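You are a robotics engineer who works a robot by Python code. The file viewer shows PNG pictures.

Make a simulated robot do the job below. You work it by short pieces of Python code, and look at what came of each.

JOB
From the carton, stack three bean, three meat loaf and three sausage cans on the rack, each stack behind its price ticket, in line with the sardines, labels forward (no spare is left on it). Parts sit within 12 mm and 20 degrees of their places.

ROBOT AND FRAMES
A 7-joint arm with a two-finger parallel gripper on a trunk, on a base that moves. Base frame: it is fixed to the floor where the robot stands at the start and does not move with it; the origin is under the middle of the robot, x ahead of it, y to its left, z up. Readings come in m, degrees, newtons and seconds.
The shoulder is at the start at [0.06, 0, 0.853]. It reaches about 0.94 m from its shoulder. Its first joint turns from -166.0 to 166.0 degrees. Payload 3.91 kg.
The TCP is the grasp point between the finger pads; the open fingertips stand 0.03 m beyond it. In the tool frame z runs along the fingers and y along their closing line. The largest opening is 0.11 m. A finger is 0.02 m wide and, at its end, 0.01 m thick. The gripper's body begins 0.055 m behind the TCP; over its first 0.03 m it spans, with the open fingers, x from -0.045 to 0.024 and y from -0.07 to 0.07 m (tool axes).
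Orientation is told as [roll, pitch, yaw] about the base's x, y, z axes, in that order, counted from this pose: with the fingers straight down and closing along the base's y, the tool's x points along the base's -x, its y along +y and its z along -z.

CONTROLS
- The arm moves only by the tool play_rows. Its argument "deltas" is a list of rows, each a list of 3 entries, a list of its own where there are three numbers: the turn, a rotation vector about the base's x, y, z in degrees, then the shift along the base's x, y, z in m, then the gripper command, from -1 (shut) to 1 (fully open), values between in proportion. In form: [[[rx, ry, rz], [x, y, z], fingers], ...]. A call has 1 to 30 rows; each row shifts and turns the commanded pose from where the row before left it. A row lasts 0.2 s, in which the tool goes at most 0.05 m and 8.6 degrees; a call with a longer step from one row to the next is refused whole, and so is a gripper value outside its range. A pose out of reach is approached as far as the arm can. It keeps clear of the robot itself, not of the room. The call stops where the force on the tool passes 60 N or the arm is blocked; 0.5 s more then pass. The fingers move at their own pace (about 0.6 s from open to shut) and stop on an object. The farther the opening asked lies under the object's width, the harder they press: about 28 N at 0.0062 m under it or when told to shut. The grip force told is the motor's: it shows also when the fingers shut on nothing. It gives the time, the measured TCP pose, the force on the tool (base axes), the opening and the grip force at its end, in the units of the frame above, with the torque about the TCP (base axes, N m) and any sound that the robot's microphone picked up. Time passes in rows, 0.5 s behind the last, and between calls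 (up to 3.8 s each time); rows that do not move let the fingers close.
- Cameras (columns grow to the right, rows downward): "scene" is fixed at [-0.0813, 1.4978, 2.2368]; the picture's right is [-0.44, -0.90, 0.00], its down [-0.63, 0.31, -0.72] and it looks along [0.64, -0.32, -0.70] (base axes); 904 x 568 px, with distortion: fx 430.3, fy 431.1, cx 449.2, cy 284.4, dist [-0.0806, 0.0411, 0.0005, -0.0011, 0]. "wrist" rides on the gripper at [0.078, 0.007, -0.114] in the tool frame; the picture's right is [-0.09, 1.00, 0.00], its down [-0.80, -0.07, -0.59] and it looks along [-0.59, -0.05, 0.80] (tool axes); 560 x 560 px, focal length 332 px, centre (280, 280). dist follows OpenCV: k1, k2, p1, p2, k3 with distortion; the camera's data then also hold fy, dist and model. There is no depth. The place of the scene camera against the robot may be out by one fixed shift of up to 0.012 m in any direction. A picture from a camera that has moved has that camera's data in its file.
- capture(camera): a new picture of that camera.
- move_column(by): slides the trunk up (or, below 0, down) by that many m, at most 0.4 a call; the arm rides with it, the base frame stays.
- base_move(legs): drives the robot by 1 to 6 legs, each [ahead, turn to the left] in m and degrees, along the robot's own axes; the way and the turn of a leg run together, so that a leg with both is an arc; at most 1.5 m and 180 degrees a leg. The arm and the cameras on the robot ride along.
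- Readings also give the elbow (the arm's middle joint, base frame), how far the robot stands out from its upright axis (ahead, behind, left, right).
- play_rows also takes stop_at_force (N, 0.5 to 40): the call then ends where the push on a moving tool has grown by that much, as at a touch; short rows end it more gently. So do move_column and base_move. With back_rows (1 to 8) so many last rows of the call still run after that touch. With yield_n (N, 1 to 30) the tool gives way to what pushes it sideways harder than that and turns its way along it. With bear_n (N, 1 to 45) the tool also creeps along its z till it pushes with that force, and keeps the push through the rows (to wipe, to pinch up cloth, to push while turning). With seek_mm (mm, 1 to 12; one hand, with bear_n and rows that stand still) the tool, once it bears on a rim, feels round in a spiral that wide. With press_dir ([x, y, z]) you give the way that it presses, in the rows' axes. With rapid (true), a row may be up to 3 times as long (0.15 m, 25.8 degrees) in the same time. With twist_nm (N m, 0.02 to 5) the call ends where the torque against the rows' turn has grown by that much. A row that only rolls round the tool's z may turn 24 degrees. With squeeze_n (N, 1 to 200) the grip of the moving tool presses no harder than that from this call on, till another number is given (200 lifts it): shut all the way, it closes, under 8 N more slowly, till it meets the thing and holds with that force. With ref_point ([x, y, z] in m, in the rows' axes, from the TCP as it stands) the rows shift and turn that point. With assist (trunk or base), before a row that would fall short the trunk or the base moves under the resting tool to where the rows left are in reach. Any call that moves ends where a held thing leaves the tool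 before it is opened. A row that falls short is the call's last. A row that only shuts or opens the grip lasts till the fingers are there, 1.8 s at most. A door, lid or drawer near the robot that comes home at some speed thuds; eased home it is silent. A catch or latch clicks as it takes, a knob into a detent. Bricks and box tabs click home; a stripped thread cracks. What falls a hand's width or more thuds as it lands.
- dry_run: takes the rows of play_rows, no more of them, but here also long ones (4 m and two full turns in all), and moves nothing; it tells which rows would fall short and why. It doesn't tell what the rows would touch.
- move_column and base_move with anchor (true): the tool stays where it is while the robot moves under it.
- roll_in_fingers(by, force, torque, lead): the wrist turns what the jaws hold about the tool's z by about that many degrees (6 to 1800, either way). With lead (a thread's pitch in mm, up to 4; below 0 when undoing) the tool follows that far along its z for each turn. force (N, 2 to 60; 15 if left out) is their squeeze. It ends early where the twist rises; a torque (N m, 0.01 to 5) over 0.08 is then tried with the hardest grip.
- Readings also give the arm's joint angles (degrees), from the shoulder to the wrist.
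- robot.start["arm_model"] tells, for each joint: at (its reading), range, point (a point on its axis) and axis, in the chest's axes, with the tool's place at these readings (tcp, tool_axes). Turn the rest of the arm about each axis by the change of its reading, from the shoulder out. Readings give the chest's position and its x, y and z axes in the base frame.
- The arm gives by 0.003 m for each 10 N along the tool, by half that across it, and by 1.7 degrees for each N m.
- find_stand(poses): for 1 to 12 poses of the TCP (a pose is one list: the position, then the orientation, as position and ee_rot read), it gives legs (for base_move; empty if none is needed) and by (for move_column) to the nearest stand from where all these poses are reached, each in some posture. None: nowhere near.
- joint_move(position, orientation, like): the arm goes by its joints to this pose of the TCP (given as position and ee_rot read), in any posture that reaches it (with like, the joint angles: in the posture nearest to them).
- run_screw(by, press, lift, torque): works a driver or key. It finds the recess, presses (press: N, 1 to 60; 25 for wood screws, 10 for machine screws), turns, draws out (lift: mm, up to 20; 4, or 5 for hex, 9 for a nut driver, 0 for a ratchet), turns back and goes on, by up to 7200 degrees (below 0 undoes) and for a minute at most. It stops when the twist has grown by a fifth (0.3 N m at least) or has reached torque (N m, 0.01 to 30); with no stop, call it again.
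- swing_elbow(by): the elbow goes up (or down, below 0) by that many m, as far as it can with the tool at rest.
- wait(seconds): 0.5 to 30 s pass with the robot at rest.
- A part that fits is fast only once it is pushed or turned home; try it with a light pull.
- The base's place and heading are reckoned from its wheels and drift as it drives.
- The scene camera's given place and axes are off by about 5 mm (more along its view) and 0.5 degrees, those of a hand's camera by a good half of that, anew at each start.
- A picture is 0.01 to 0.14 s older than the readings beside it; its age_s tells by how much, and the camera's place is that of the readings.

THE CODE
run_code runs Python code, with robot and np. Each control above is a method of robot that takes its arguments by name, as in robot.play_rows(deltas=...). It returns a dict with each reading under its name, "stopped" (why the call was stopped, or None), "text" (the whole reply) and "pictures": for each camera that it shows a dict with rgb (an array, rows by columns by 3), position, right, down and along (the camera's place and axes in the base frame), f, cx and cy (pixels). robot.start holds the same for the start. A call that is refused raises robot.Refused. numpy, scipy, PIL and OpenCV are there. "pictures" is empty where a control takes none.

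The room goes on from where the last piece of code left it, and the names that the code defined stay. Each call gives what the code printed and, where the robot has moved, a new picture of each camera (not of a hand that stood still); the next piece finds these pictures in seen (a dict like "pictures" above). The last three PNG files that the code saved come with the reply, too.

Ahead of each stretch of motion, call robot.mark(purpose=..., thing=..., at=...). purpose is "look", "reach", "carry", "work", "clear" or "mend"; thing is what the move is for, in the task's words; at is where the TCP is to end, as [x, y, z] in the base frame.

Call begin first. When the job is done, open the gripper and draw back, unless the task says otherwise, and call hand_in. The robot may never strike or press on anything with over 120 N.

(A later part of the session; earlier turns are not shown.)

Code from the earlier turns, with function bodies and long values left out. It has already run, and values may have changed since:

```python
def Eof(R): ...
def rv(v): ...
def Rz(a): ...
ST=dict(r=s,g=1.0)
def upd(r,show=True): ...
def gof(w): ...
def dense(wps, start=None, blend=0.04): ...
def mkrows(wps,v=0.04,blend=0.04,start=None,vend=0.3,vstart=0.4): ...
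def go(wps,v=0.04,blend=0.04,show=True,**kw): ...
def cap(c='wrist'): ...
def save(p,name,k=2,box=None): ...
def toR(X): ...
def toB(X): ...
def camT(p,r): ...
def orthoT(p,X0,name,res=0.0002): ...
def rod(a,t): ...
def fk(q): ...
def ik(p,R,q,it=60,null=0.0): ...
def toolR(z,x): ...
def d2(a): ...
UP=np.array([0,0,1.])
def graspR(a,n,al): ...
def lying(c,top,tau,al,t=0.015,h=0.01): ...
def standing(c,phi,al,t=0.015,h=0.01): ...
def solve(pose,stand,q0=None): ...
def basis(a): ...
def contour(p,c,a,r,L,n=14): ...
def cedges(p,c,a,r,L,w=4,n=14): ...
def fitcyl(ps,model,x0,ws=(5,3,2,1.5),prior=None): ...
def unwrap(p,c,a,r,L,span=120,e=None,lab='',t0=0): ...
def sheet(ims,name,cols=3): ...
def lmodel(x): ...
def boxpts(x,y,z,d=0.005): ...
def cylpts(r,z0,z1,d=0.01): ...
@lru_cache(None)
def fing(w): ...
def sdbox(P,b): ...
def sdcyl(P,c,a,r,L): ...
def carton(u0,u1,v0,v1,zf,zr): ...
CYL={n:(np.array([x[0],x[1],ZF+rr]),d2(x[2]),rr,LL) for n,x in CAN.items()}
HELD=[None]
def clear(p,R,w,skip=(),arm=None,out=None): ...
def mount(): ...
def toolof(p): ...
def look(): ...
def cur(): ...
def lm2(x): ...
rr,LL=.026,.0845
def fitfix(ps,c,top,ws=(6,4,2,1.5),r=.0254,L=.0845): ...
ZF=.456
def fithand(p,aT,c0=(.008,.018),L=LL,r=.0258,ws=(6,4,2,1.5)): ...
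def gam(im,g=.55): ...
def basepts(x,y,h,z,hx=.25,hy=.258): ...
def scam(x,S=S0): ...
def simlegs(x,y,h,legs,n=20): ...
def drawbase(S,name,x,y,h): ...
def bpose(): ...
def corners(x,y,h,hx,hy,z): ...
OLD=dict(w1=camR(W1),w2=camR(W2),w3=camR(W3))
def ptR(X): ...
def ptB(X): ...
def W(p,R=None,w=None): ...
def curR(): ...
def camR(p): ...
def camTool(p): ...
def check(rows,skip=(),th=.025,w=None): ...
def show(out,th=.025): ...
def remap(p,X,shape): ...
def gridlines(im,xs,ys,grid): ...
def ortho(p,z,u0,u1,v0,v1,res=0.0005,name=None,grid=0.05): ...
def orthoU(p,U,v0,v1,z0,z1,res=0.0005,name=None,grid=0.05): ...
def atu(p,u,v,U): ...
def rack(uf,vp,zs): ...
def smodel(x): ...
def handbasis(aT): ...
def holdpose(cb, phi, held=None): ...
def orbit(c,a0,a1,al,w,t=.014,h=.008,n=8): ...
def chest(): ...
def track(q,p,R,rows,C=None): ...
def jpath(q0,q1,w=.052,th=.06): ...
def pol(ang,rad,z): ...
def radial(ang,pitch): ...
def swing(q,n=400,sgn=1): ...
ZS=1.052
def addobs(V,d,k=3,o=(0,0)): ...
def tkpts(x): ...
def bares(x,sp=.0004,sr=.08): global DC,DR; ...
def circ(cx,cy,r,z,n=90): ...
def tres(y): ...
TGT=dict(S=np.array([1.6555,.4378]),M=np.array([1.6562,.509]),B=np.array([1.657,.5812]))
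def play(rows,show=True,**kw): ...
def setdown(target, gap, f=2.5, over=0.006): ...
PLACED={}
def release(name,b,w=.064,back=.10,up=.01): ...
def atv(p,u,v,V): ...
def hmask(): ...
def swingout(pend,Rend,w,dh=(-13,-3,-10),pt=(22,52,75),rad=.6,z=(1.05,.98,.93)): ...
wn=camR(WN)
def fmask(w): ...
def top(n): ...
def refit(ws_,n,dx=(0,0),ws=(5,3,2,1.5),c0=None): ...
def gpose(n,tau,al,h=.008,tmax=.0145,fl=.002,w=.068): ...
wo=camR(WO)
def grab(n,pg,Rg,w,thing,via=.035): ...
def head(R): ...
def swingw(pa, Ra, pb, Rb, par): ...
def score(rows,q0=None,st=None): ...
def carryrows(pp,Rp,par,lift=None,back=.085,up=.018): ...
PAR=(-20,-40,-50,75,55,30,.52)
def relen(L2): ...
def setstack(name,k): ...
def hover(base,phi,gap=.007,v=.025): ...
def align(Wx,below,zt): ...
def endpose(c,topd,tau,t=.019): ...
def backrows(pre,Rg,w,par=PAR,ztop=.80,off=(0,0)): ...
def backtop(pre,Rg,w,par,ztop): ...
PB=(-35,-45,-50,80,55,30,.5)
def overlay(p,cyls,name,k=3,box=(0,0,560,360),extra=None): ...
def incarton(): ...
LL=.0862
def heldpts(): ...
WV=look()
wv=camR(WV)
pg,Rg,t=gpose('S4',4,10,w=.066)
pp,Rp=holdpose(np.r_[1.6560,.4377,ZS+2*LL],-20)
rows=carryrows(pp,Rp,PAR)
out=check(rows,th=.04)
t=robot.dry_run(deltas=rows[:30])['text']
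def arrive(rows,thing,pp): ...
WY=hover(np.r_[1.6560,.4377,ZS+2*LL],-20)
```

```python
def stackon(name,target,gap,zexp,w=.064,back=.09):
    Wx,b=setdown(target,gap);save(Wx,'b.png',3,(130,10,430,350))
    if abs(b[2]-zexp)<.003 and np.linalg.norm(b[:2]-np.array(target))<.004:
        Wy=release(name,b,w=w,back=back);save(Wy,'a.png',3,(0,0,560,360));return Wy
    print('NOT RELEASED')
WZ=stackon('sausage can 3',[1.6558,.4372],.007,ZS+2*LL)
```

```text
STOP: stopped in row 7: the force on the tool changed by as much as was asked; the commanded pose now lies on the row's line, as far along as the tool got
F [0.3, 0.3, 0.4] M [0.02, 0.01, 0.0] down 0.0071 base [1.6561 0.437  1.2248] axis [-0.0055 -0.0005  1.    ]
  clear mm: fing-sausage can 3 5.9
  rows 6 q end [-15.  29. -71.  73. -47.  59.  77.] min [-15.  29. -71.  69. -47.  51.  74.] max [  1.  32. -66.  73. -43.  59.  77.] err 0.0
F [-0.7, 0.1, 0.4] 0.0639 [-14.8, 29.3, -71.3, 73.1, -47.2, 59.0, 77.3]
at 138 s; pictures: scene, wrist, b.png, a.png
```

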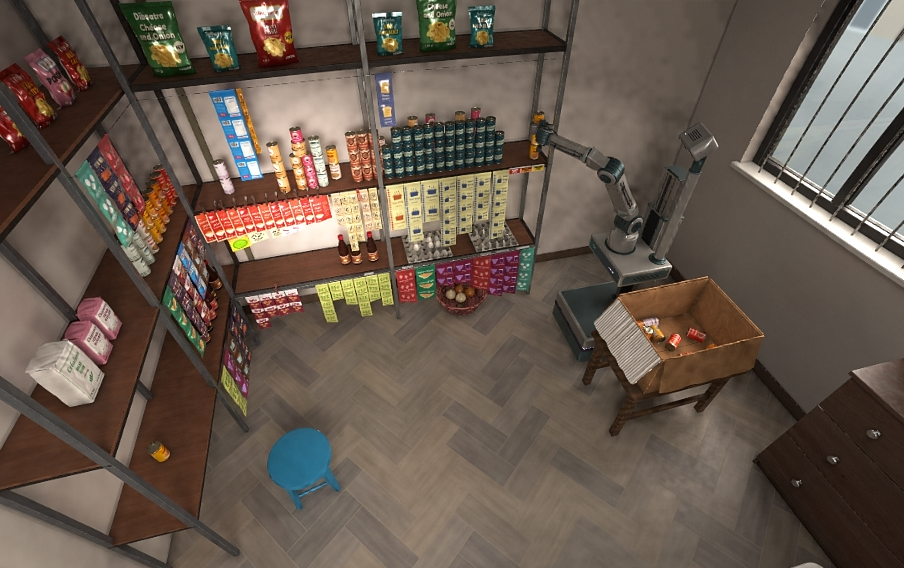

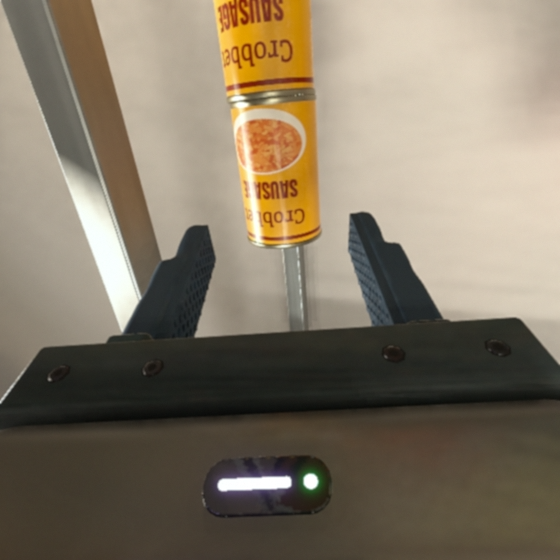

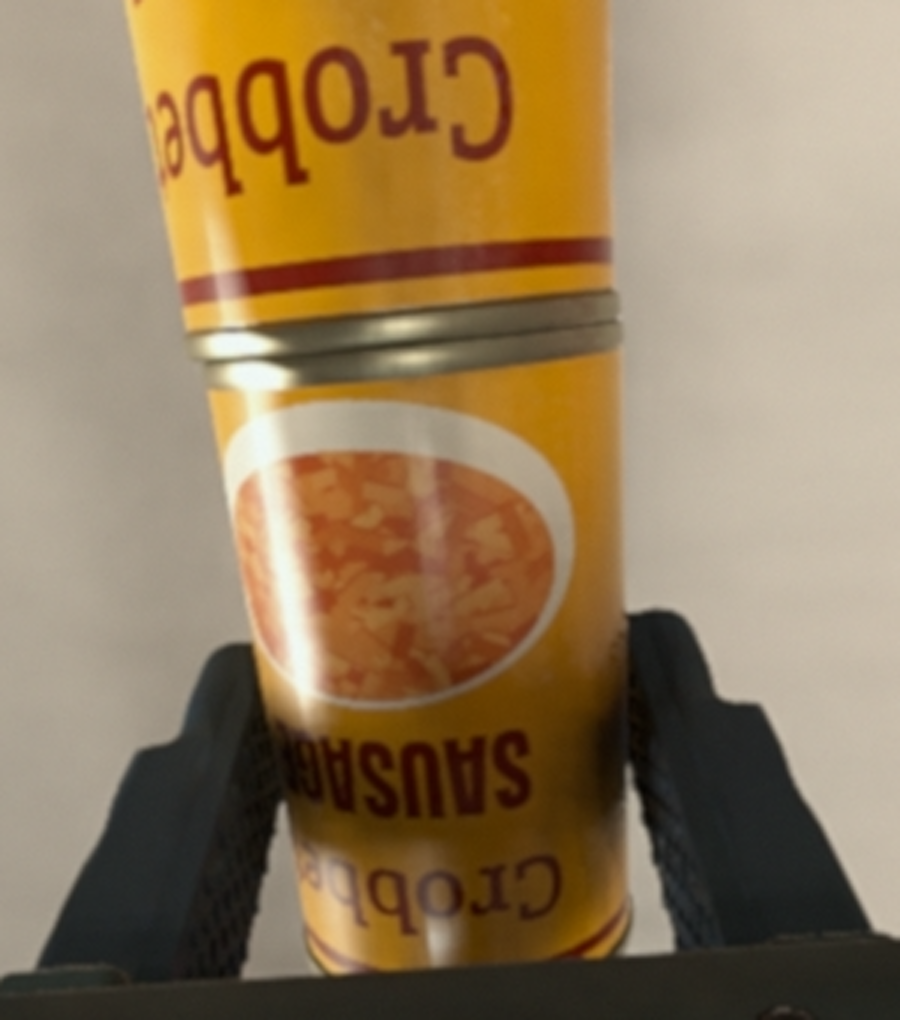

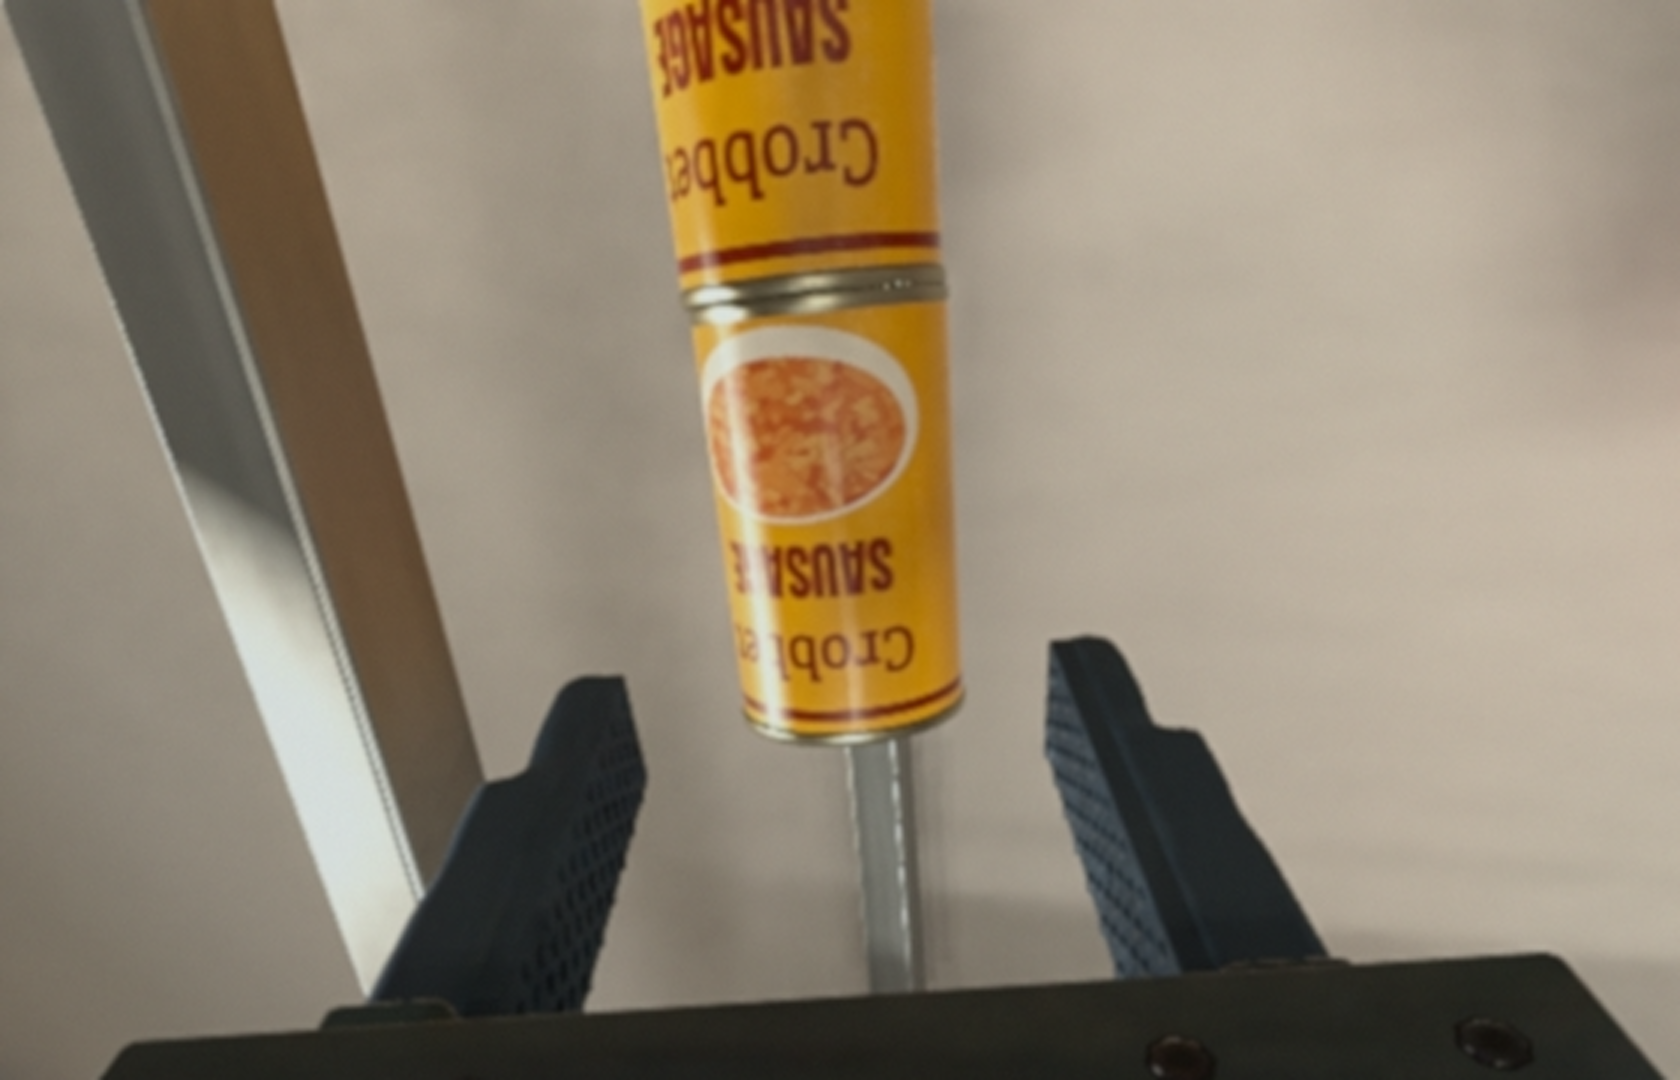

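```python
setstack('sausage can 3',3)
o1=OLD['w1'];cM=CYL['M3'][0]
cy1=(np.array([.699,.1245,ZF+LL/2+.002]),UP,.0255,LL)
overlay(o1,[cy1],'b.png',10,(325,195,390,270))
sheet([unwrap(wo,cM,UP,.0255,LL,span=180,lab='M3 wo'),unwrap(o1,*cy1,span=180,lab='M3 w1'),unwrap(wn,*CYL['M5'][:2],.0255,LL,span=180,lab='M5'),unwrap(wv,*CYL['M2'][:2],.0255,LL,span=180,lab='M2')],'a.png',2)
```

```text
at 138 s; pictures: b.png, a.png
```

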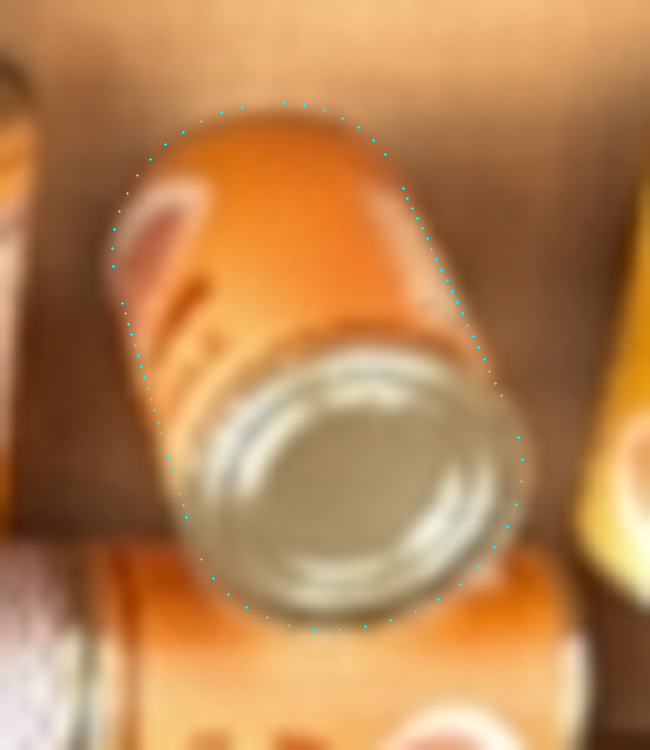

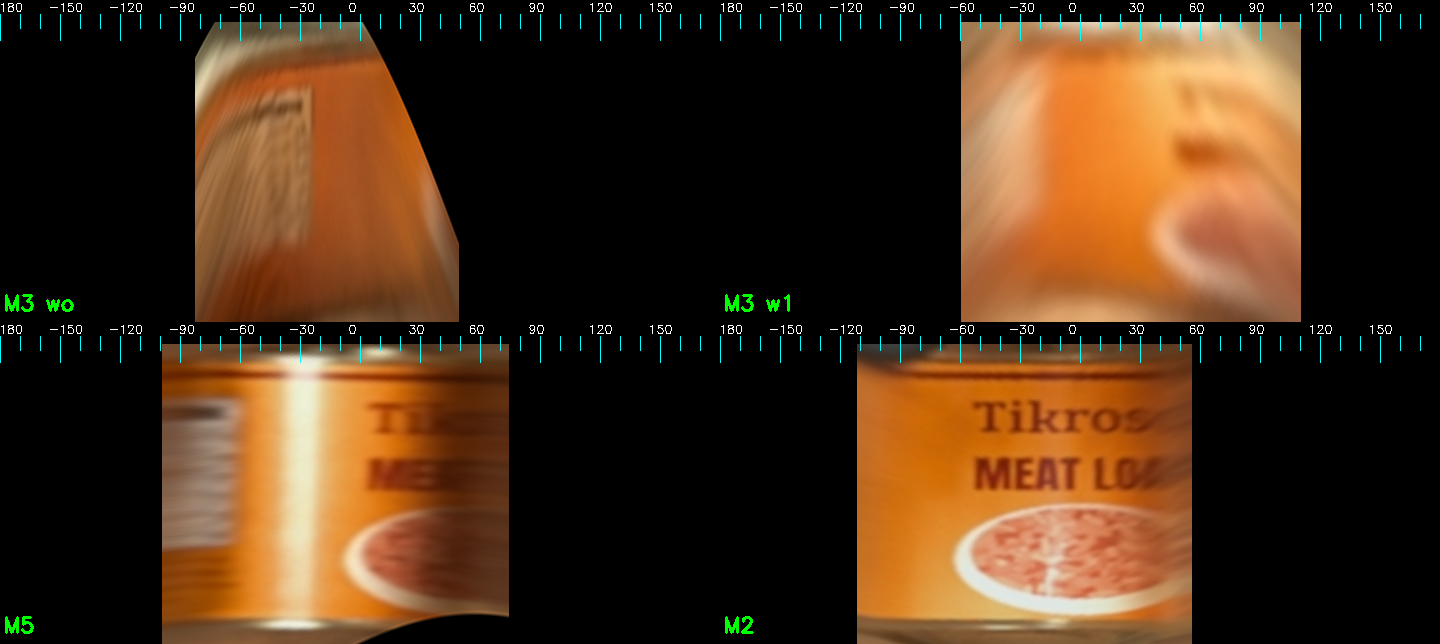

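```python
TGT['M']=np.array([1.6562,.5102]);TGT['B']=np.array([1.657,.5822])
pg,Rg=standing(cM,84,45,t=.011,h=.018);show(clear(pg,Rg,.07))
hM=(Rg.T@(cM-pg),Rg.T@UP,rr,LL)
for phi in(-8,-14,-25,-35):
    pp,Rp=holdpose(np.r_[TGT['M'],ZS],phi,hM);print(phi,end='');show(clear(pp,Rp,.058),.02)
pre=pg-Rg[:,2]*.085
def backrows(pre,Rg,w,par=PAR,ztop=.80,off=(0,0),Rtop=None):
    p,R=curR();l2=np.r_[pre[:2]+off,ztop];Rt=Rg if Rtop is None else Rtop
    sw=swingw(l2,Rt,p,R,par)[::-1]
    return mkrows([W(*sw[0],w)]+[W(*x) for x in sw[1:]]+[W(l2,Rt),W(pre+[0,0,.06],Rg),W(pre,Rg)],blend=.07,v=.0495)
for par in(PB,(-50,-50,-50,65,50,30,.5),(-55,-55,-55,55,45,28,.5)):
    rows=backrows(pre,Rg,.07,par,off=(0,.06));sc_=score(rows);print(par,sc_)
check(rows,th=.04)
```

```text
clear mm: fing-M3 9.0, fing-M4 12.4, fing-lilac 23.6
-8  clear mm: fing-sausage can 1 6.1, body-sausage can 2 7.8, fing-sausage can 2 8.5
-14  clear mm: fing-sausage can 1 5.1, fing-sausage can 2 11.3, body-sausage can 2 14.2
-25  clear mm: fing-sausage can 1 4.5, fing-sausage can 2 18.1
-35  clear mm: fing-sausage can 1 7.0
(-35, -45, -50, 80, 55, 30, 0.5) {'n': 32, 'end': array([-129.,   65.,  -15.,  101.,  -32.,   46.,  152.]), 'margin': 20, 'step': np.float64(10.0), 'travel': 639, 'err': np.float64(0.0)}
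(-50, -50, -50, 65, 50, 30, 0.5) {'n': 32, 'end': array([-126.,   64.,  -11.,  101.,  -37.,   48.,  156.]), 'margin': 16, 'step': np.float64(6.5), 'travel': 543, 'err': np.float64(0.0)}
(-55, -55, -55, 55, 45, 28, 0.5) {'n': 32, 'end': array([-125.,   64.,  -11.,  101.,  -37.,   48.,  156.]), 'margin': 16, 'step': np.float64(4.5), 'travel': 508, 'err': np.float64(0.0)}
  clear mm: fing-post 38.5
  rows 32 q end [-125.   64.  -11.  101.  -37.   48.  156.] min [-125.    5.  -73.   75.  -52.   47.   77.] max [-17.  64.  -9. 125. -37.  70. 156.] err 0.0
at 138 s; pictures: none, as the robot has not moved
```

```python
PM3=(-55,-55,-55,55,45,28,.5)
rows=backrows(pre,Rg,.07,PM3,off=(0,.06));r2=mkrows([W(pg,Rg)],start=W(pre,Rg)[:2]);print(score(rows+r2))
t=robot.dry_run(deltas=rows[:30])['text'];print(t)
if t.startswith('every'):
    robot.mark(purpose="reach",thing="meat loaf can",at=ptB(pg).tolist())
    play(rows);Wa=look();wa=camR(Wa);wa['mask']=fmask(.07);refit([wa],'M3',ws=(3,2,1.5));overlay(wa,incarton(),'a.png')
    sheet([unwrap(wa,CYL['M3'][0],UP,.0255,LL,t0=90)],'b.png',1)
```

```text
{'n': 36, 'end': array([-125.,   73.,  -17.,  101.,  -37.,   38.,  156.]), 'margin': 16, 'step': np.float64(4.5), 'travel': 538, 'err': np.float64(0.0)}
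every row is in reach
{'stopped': None, 'time': 146.3, 'position': [0.7143, -0.1061, 0.5889], 'ee_rot': [-0.2, -45.0, 74.9], 'ft_force': [0.0, -1.0, 0.2], 'moment': [-0.01, 0.0, -0.01], 'opening': 0.0699, 'gripper_force': 0.1, 'joint angles': [-109.4, 64.2, 9.1, 101.1, -56.4, 59.7, 168.9], 'elbow': [0.7885, -0.1727, 1.0615]}
M3 [0.6973 0.1315] 0.27
at 146 s; pictures: scene, wrist, a.png, b.png
```

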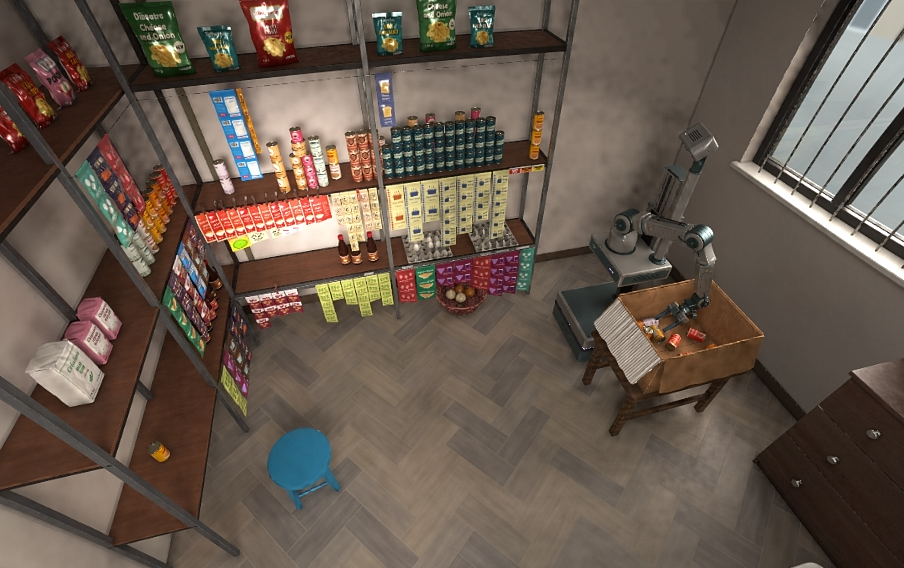

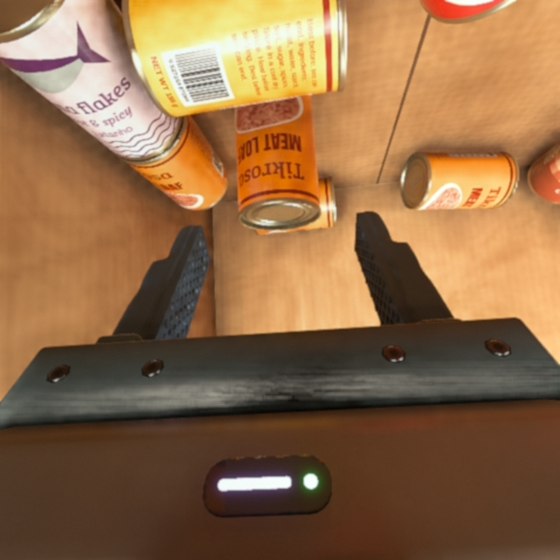

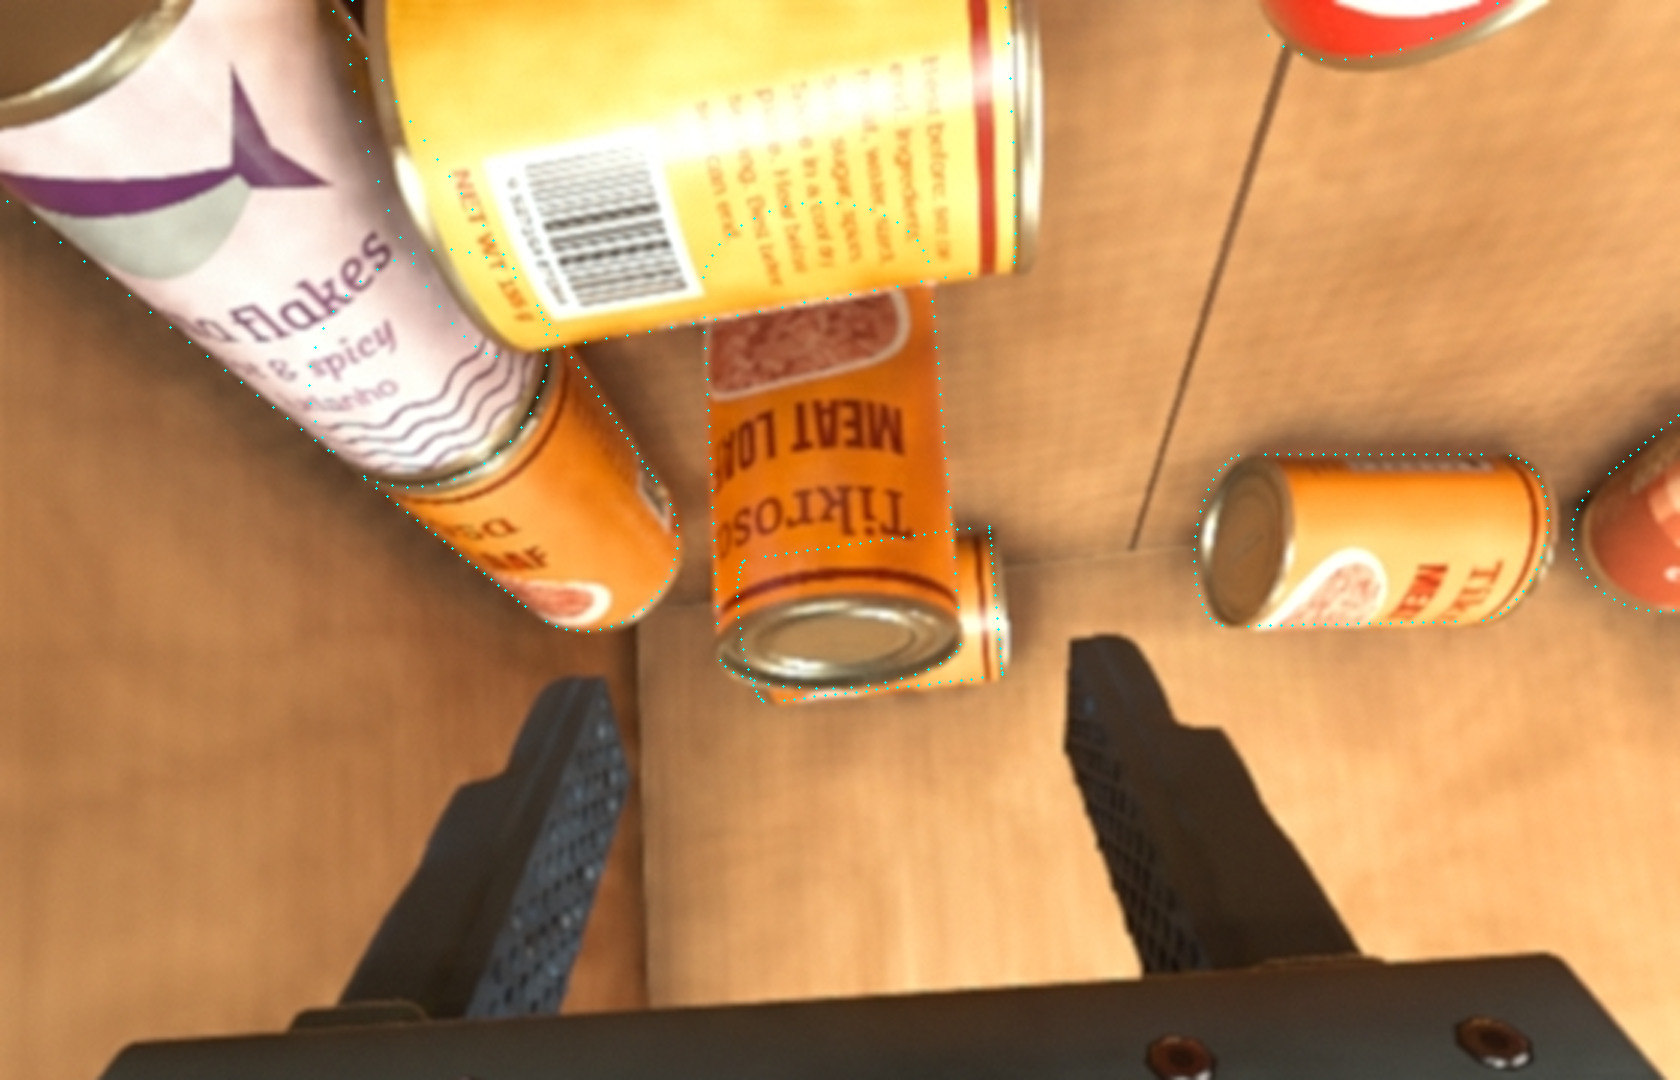

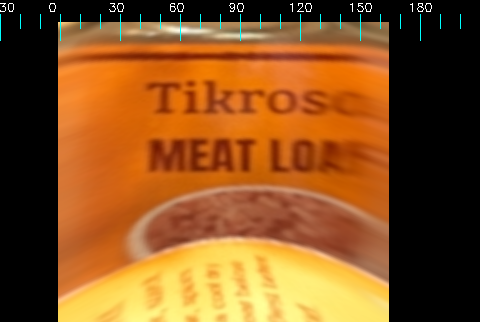

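```python
cM=np.array([.6980,.1297,ZF+LL/2]);CYL['M3']=(cM,UP,rr,LL)
pg,Rg=standing(cM,85,45,t=.012,h=.018)
rows=mkrows([W(pg-Rg[:,2]*.035,Rg,.068),W(pg,Rg)],blend=.015,v=.022,vend=.2);t=robot.dry_run(deltas=rows)['text'];print(t)
if t.startswith('every'): Wb=grab('M3',pg,Rg,.068,'meat loaf can');print(ST['r']['joint angles'])
```

```text
every row is in reach
  clear mm: fing-M3 8.0
  rows 7 q end [-113.   71.   -3.  102.  -57.   46.  169.] min [-113.   64.   -3.  101.  -58.   46.  169.] max [-110.   71.    8.  102.  -56.   59.  170.] err 0.0
err [ 0.002  -0.0006  0.0003] F [0.2, -1.0, -0.9]
opening 0.052 28.2 F [0.1, -0.3, 0.5]
axis in tool [-0.7078  0.0011 -0.7065] pred c [0.0125 0.0014 0.031 ]
fit c [0.0117 0.0005 0.0333] 0.29
[-109.4, 71.2, 1.4, 101.8, -61.9, 49.3, 172.2]
at 149 s; pictures: scene, wrist, a.png, b.png
```

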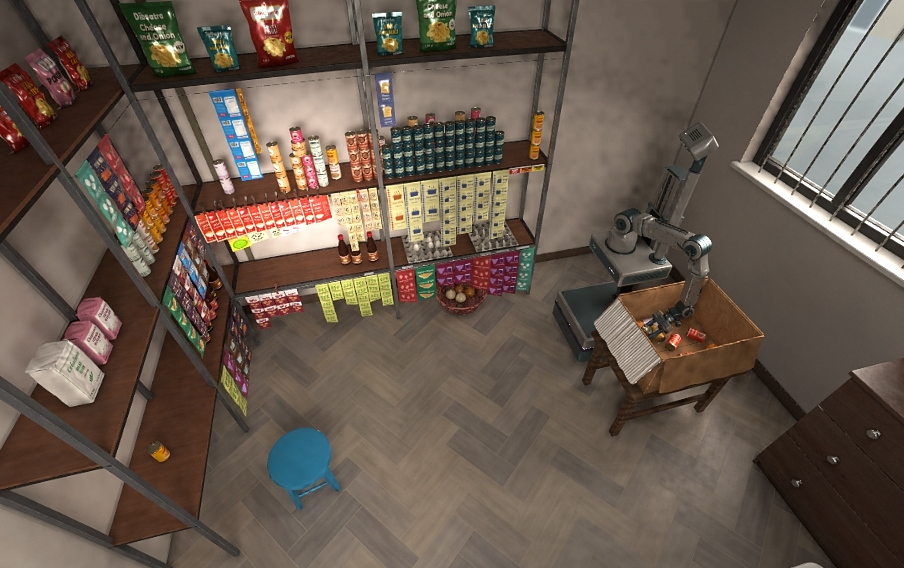

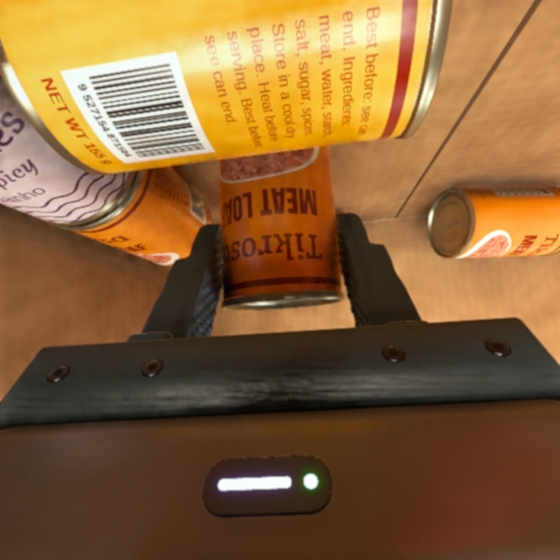

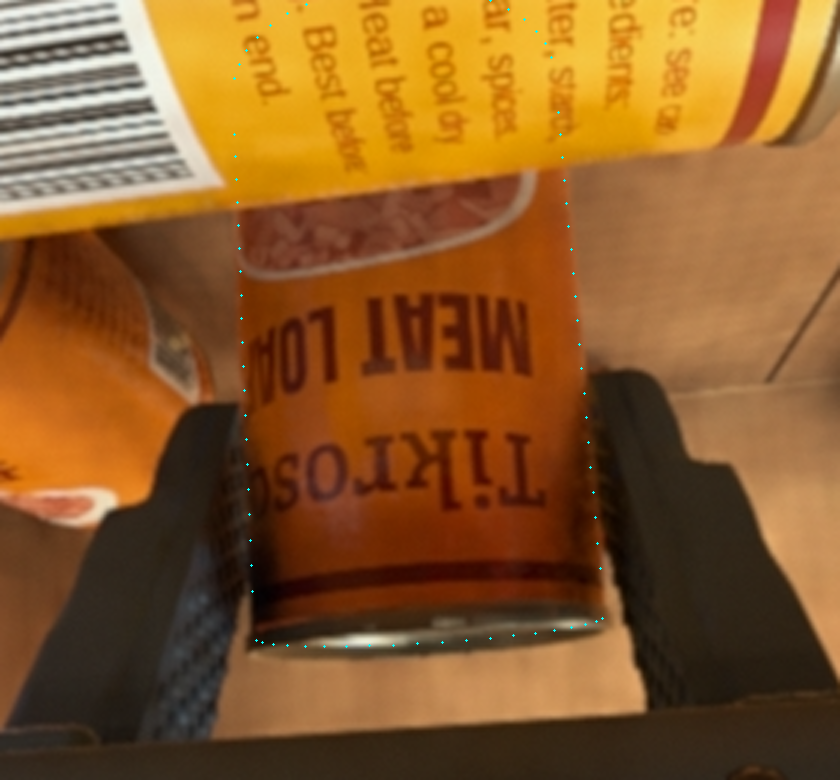

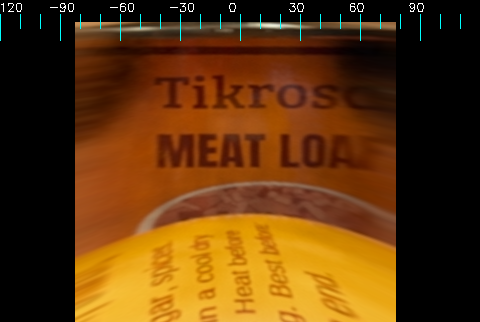

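```python
HELD[0]=(np.array([.0124,0,.0313]),HELD[0][1],rr,LL)
def carryrows(pp,Rp,par,lift=(0,0),back=.085,up=.018,Rtop=None,first=None,ztop=.80):
    p,R=curR();h=Rp[:,2]*[1,1,0];h/=np.linalg.norm(h)
    l1=p-R[:,2]*.025+UP*.03 if first is None else p+first;l2=np.r_[l1[:2]+np.array(lift),ztop];Rt=R if Rtop is None else Rtop
    e=pp-h*back+UP*up
    return mkrows([W(l1,R),W(l2,Rt)]+[W(*w) for w in swingw(l2,Rt,e,Rp,par)]+[W(e,Rp)],blend=.07,v=.0495)
pp,Rp=holdpose(np.r_[TGT['M'],ZS],-11)
for par in((-50,-52,-55,48,45,45,.5),(-45,-45,-50,50,45,45,.52)):
    rows=carryrows(pp,Rp,par,first=np.array([0,0,.09]),lift=(0,.04),Rtop=radial(90,50),ztop=.82);print(score(rows),robot.dry_run(deltas=rows[:30])['text']);out=check(rows,th=.04)
```

```text
{'n': 32, 'end': array([  3.,  29., -49.,  69., -16.,  64.,  60.]), 'margin': 0, 'step': np.float64(3.8), 'travel': 554, 'err': np.float64(0.0)} every row is in reach
  clear mm: can-floor 12.4, can-shelf 14.6, can-S3 20.3, can-M4 24.4, fing-M4 25.5, can-lilac 31.5, fing-lilac 36.0
  rows 32 q end [  3.  29. -49.  69. -16.  64.  60.] min [-110.    6.  -51.   69.  -61.   43.   60.] max [  3.  69.   1. 128. -16.  64. 172.] err 0.0
{'n': 32, 'end': array([  3.,  29., -49.,  69., -16.,  64.,  60.]), 'margin': 0, 'step': np.float64(3.8), 'travel': 557, 'err': np.float64(0.0)} every row is in reach
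  clear mm: can-floor 12.6, can-shelf 14.4, can-S3 20.3, can-M4 24.4, fing-M4 25.6, can-lilac 31.5, fing-lilac 36.1
  rows 32 q end [  3.  29. -49.  69. -16.  64.  60.] min [-110.    6.  -50.   69.  -61.   38.   60.] max [  3.  69.   1. 128. -16.  64. 172.] err 0.0
at 149 s; pictures: scene, wrist
```

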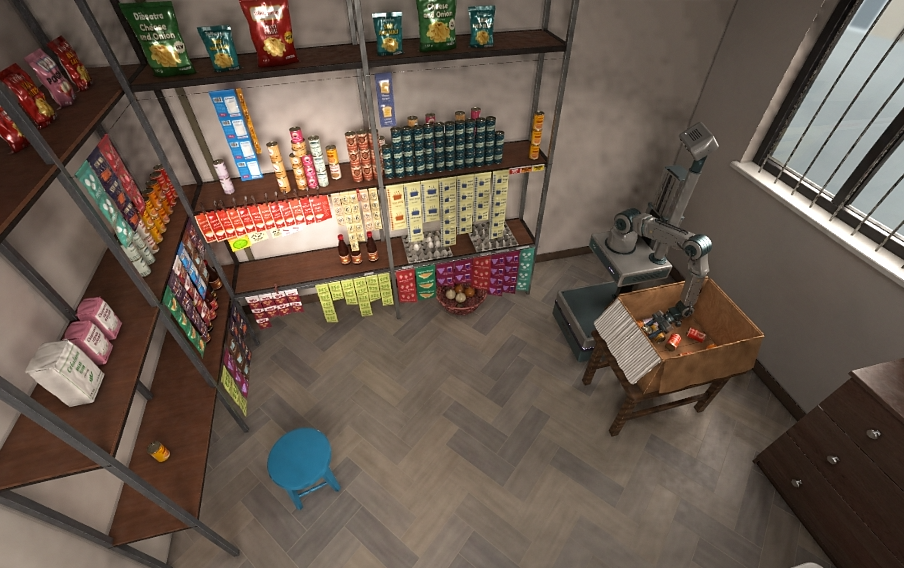

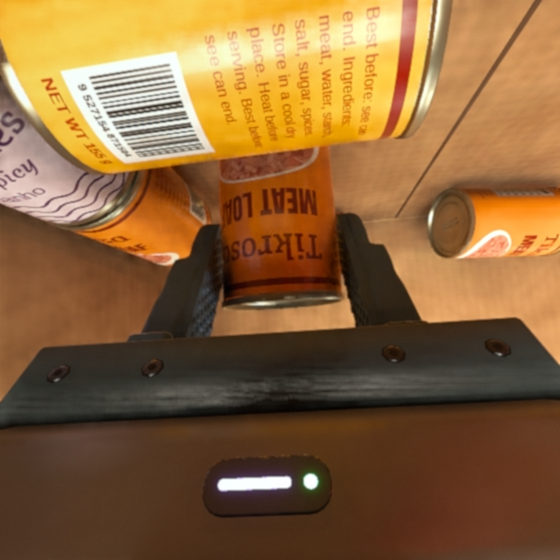

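```python
rows=carryrows(pp,Rp,(-50,-52,-55,48,45,45,.5),first=np.array([0,0,.09]),lift=(0,.04),Rtop=radial(90,50),ztop=.82,up=.028,back=.09);out=check(rows,th=.04)
t=robot.dry_run(deltas=rows[:30])['text'];print(t)
if t.startswith('every'): Wc=arrive(rows,'meat loaf can',pp)
```

```text
clear mm: can-floor 12.4, can-S3 20.3, can-M4 24.4, can-shelf 24.6, fing-M4 25.5, can-lilac 31.5, fing-lilac 36.0
  rows 32 q end [  3.  29. -49.  68. -16.  66.  60.] min [-110.    5.  -51.   68.  -61.   43.   60.] max [  3.  69.   1. 128. -16.  66. 172.] err 0.0
every row is in reach
{'stopped': None, 'time': 157.2, 'position': [1.6424, 0.2241, 1.1528], 'ee_rot': [-0.1, -44.7, -19.9], 'ft_force': [0.3, 0.8, -1.8], 'moment': [0.0, 0.0, 0.04], 'opening': 0.052, 'gripper_force': 28.0, 'joint angles': [4.2, 27.8, -46.3, 68.2, -18.2, 66.1, 60.6], 'elbow': [1.2215, 0.0762, 1.2509]}
[0.0126 0.0005 0.0293] [0.0124 0.     0.0313] 0.22558774176409235
at 157 s; pictures: scene, wrist, a.png
```

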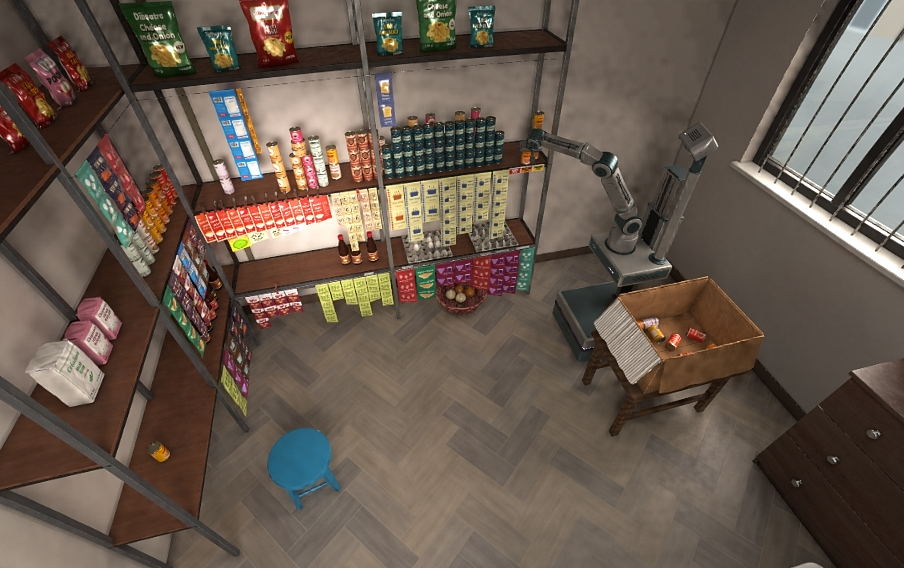

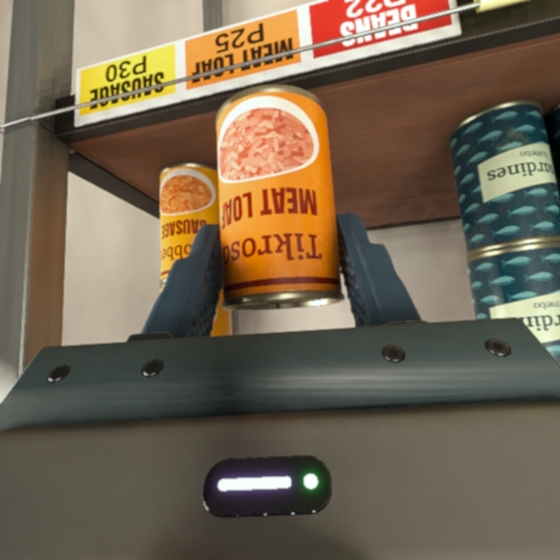

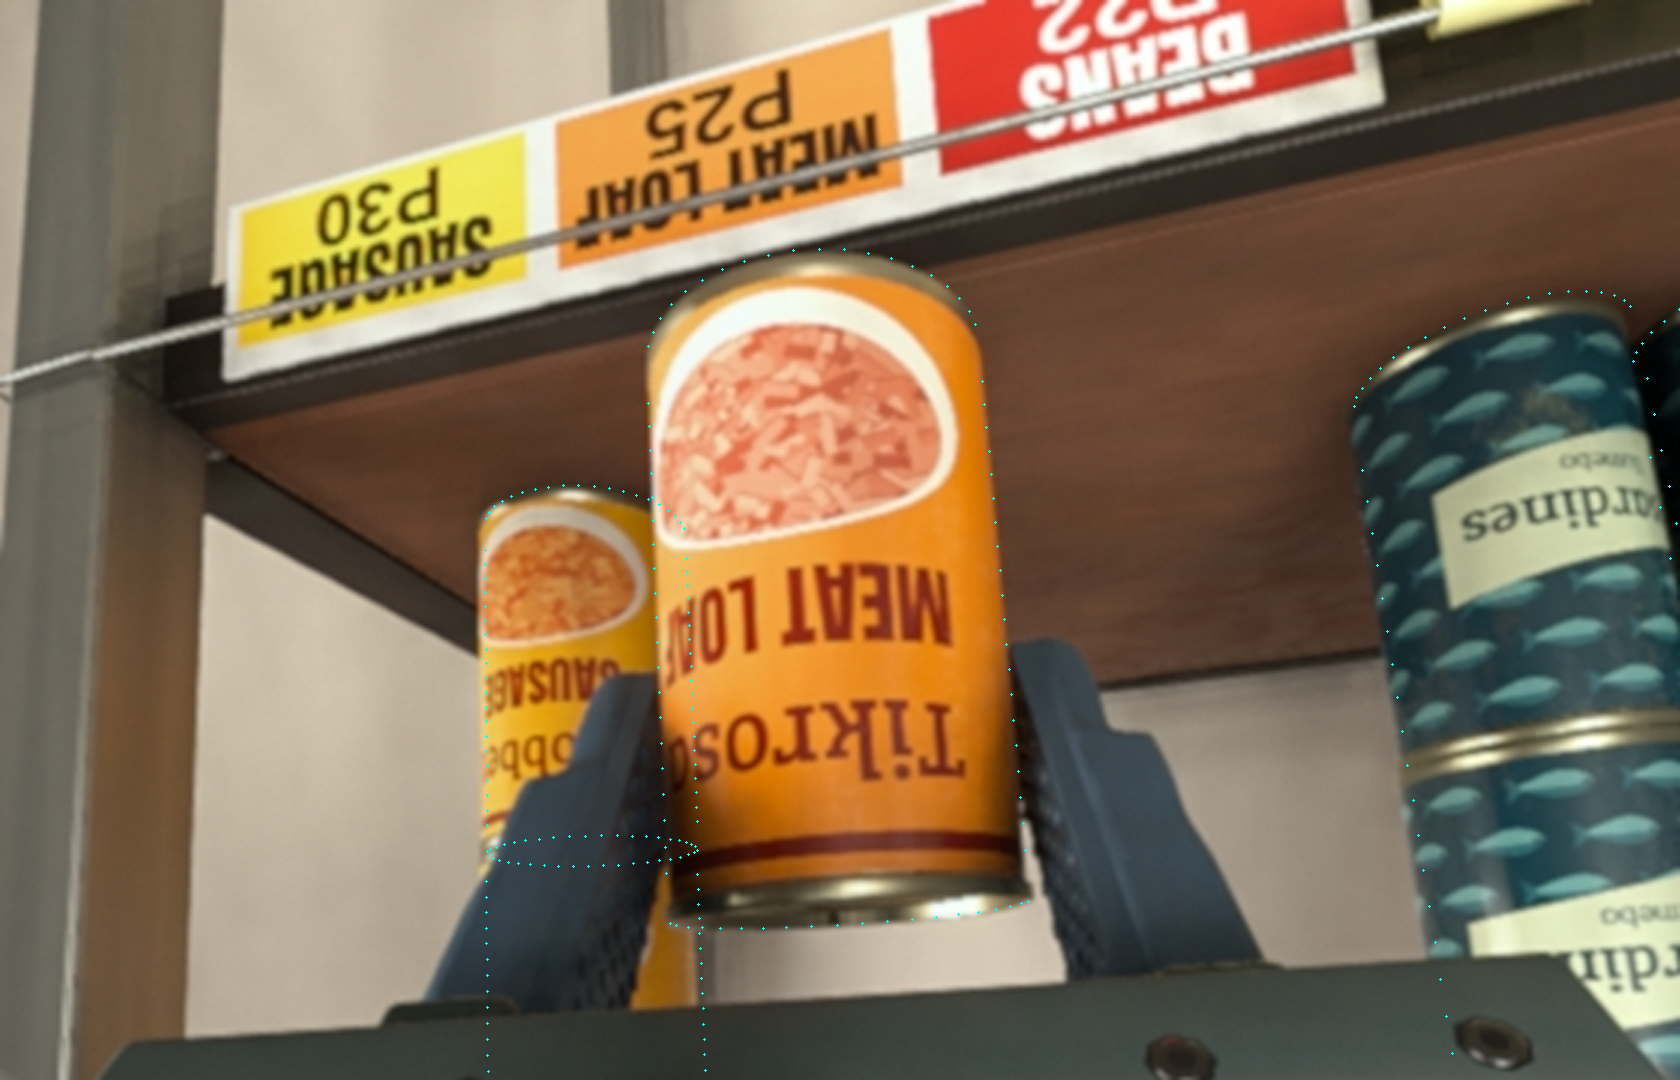

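```python
TGT['M']=np.array([1.6572,.5102]);TGT['B']=np.array([1.6585,.5822])
CYL['sard0']=(np.array([1.661,.6552,ZS+.087]),UP,.026,.174)
HELD[0]=(np.array([.0124,0,.0298]),HELD[0][1],rr,LL)
Wd=hover(np.r_[TGT['M']+[0,.001],ZS],-10,v=.022);p,R=curR();overlay(camR(Wd),[c for n,c in CYL.items() if c[0][2]>1],'a.png')
```

```text
clear mm: can-shelf 7.0, body-sausage can 2 8.7, fing-sausage can 1 9.7, fing-sausage can 2 10.7
  rows 7 q end [ 18.  35. -43.  60. -11.  61.  52.] min [  5.  28. -46.  60. -18.  61.  52.] max [ 18.  35. -43.  68. -11.  66.  60.] err 0.0
err [ 0.0008  0.0014 -0.0014] F [0.2, -0.7, -2.5] rot err [-0.1762 -0.1563 -0.1309]
at 159 s; pictures: scene, wrist, a.png
```

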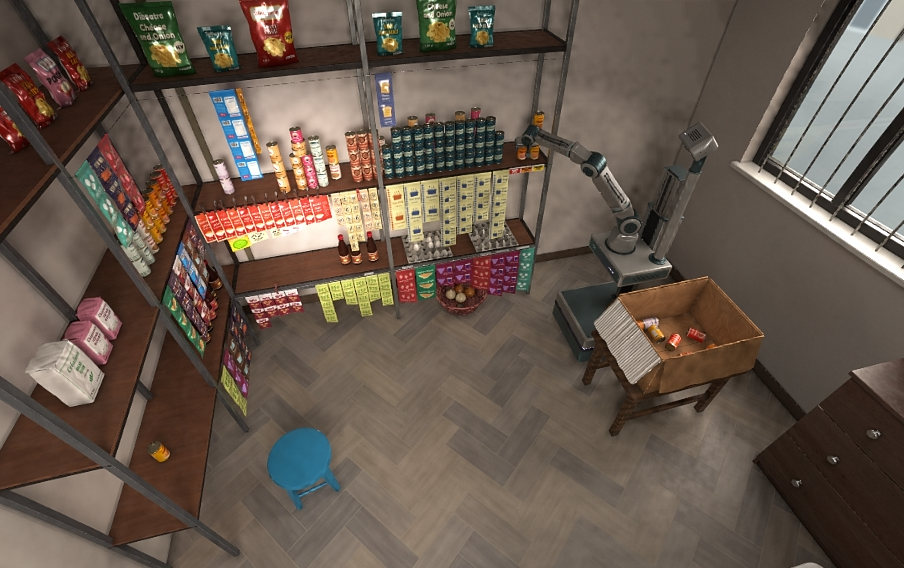

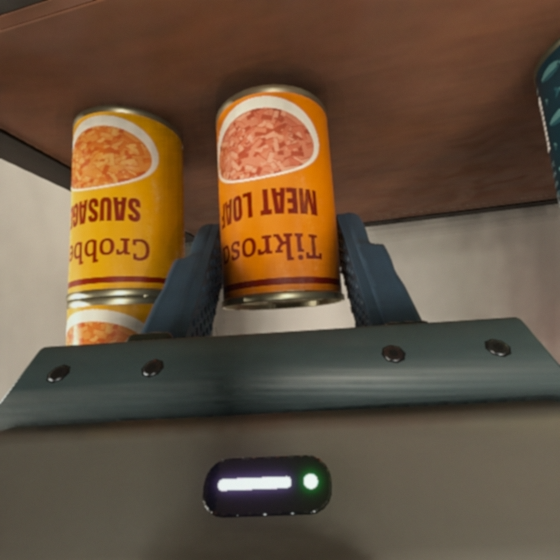

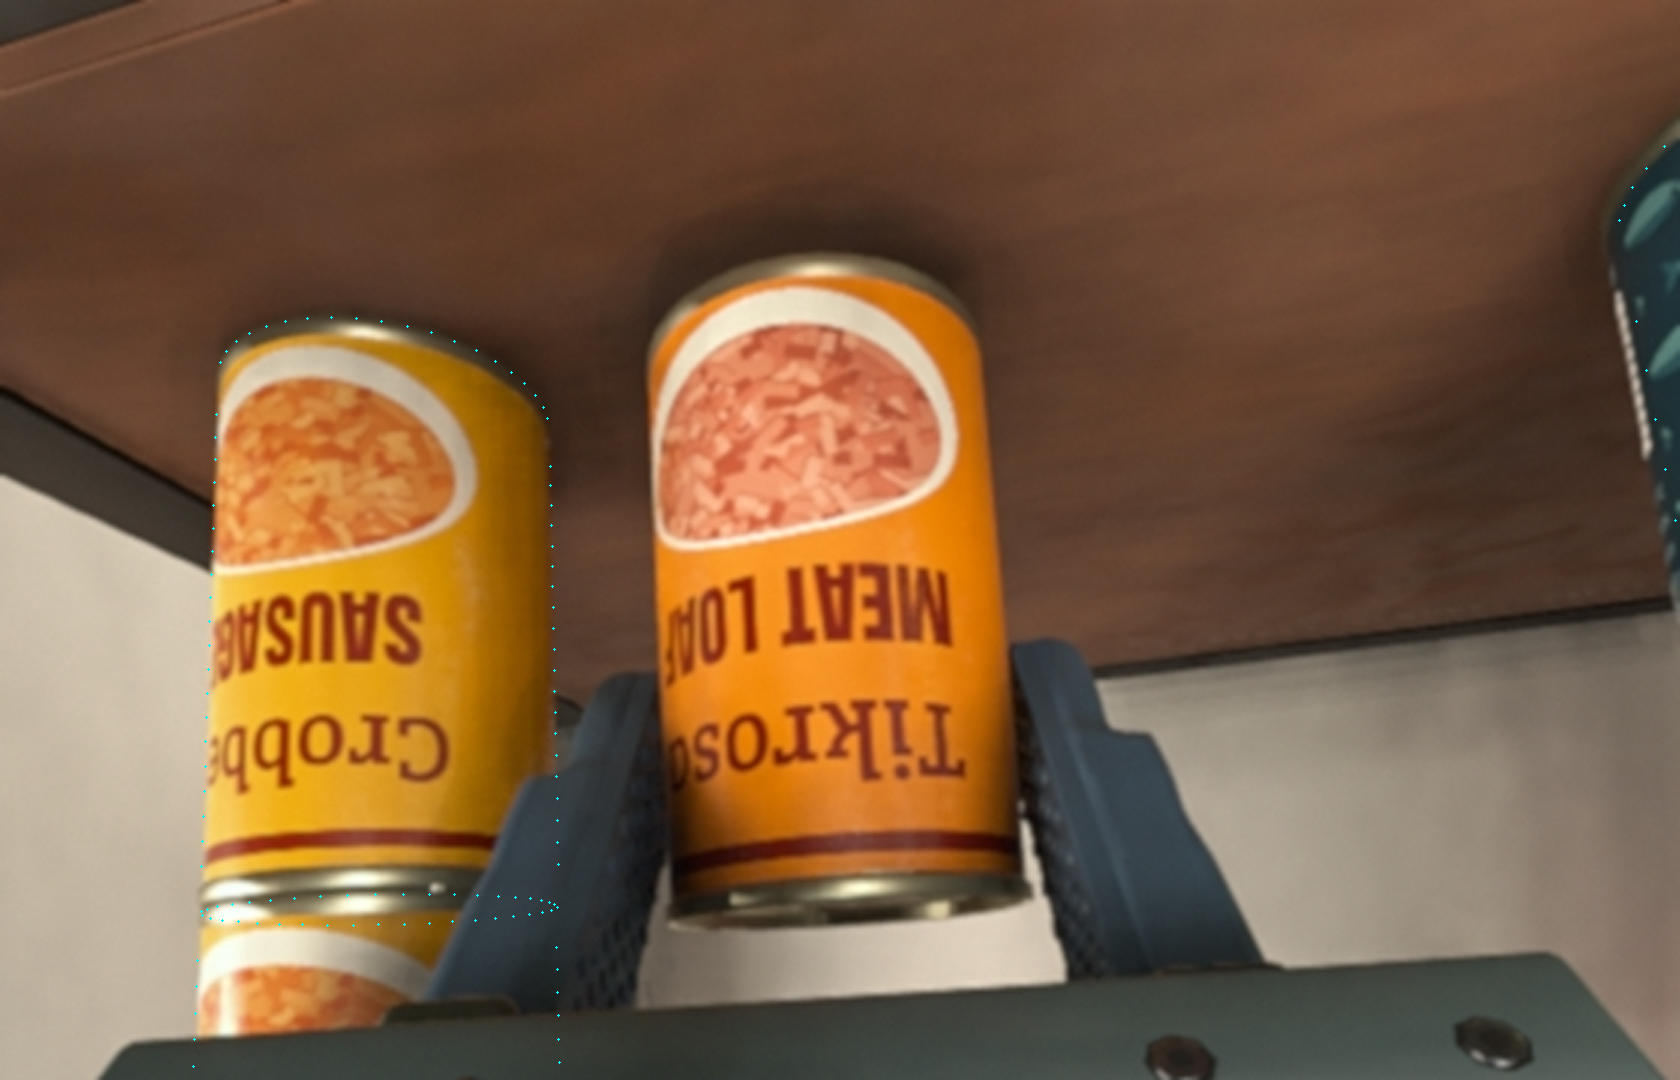

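```python
We=stackon('meat loaf can 1',[1.6574,.5110],.006,ZS,w=.059,back=.09)
```

```text
STOP: stopped in row 9: the force on the tool changed by as much as was asked; the commanded pose now lies on the row's line, as far along as the tool got
F [0.3, 0.3, -2.1] M [-0.01, 0.03, 0.02] down 0.0052 base [1.6554 0.5106 1.0525] axis [-0.0034  0.0021  1.    ]
  clear mm: fing-meat loaf can 1 3.4, fing-sausage can 1 5.8, fing-sausage can 2 9.9, body-sausage can 2 10.7
  rows 6 q end [  2.  27. -47.  72. -19.  63.  62.] min [  2.  27. -47.  62. -19.  60.  53.] max [ 17.  34. -43.  72. -12.  63.  62.] err 0.0
F [0.7, -1.3, -0.6] 0.059 [2.8, 27.5, -46.8, 72.1, -19.1, 62.5, 62.0]
at 163 s; pictures: scene, wrist, b.png, a.png
```

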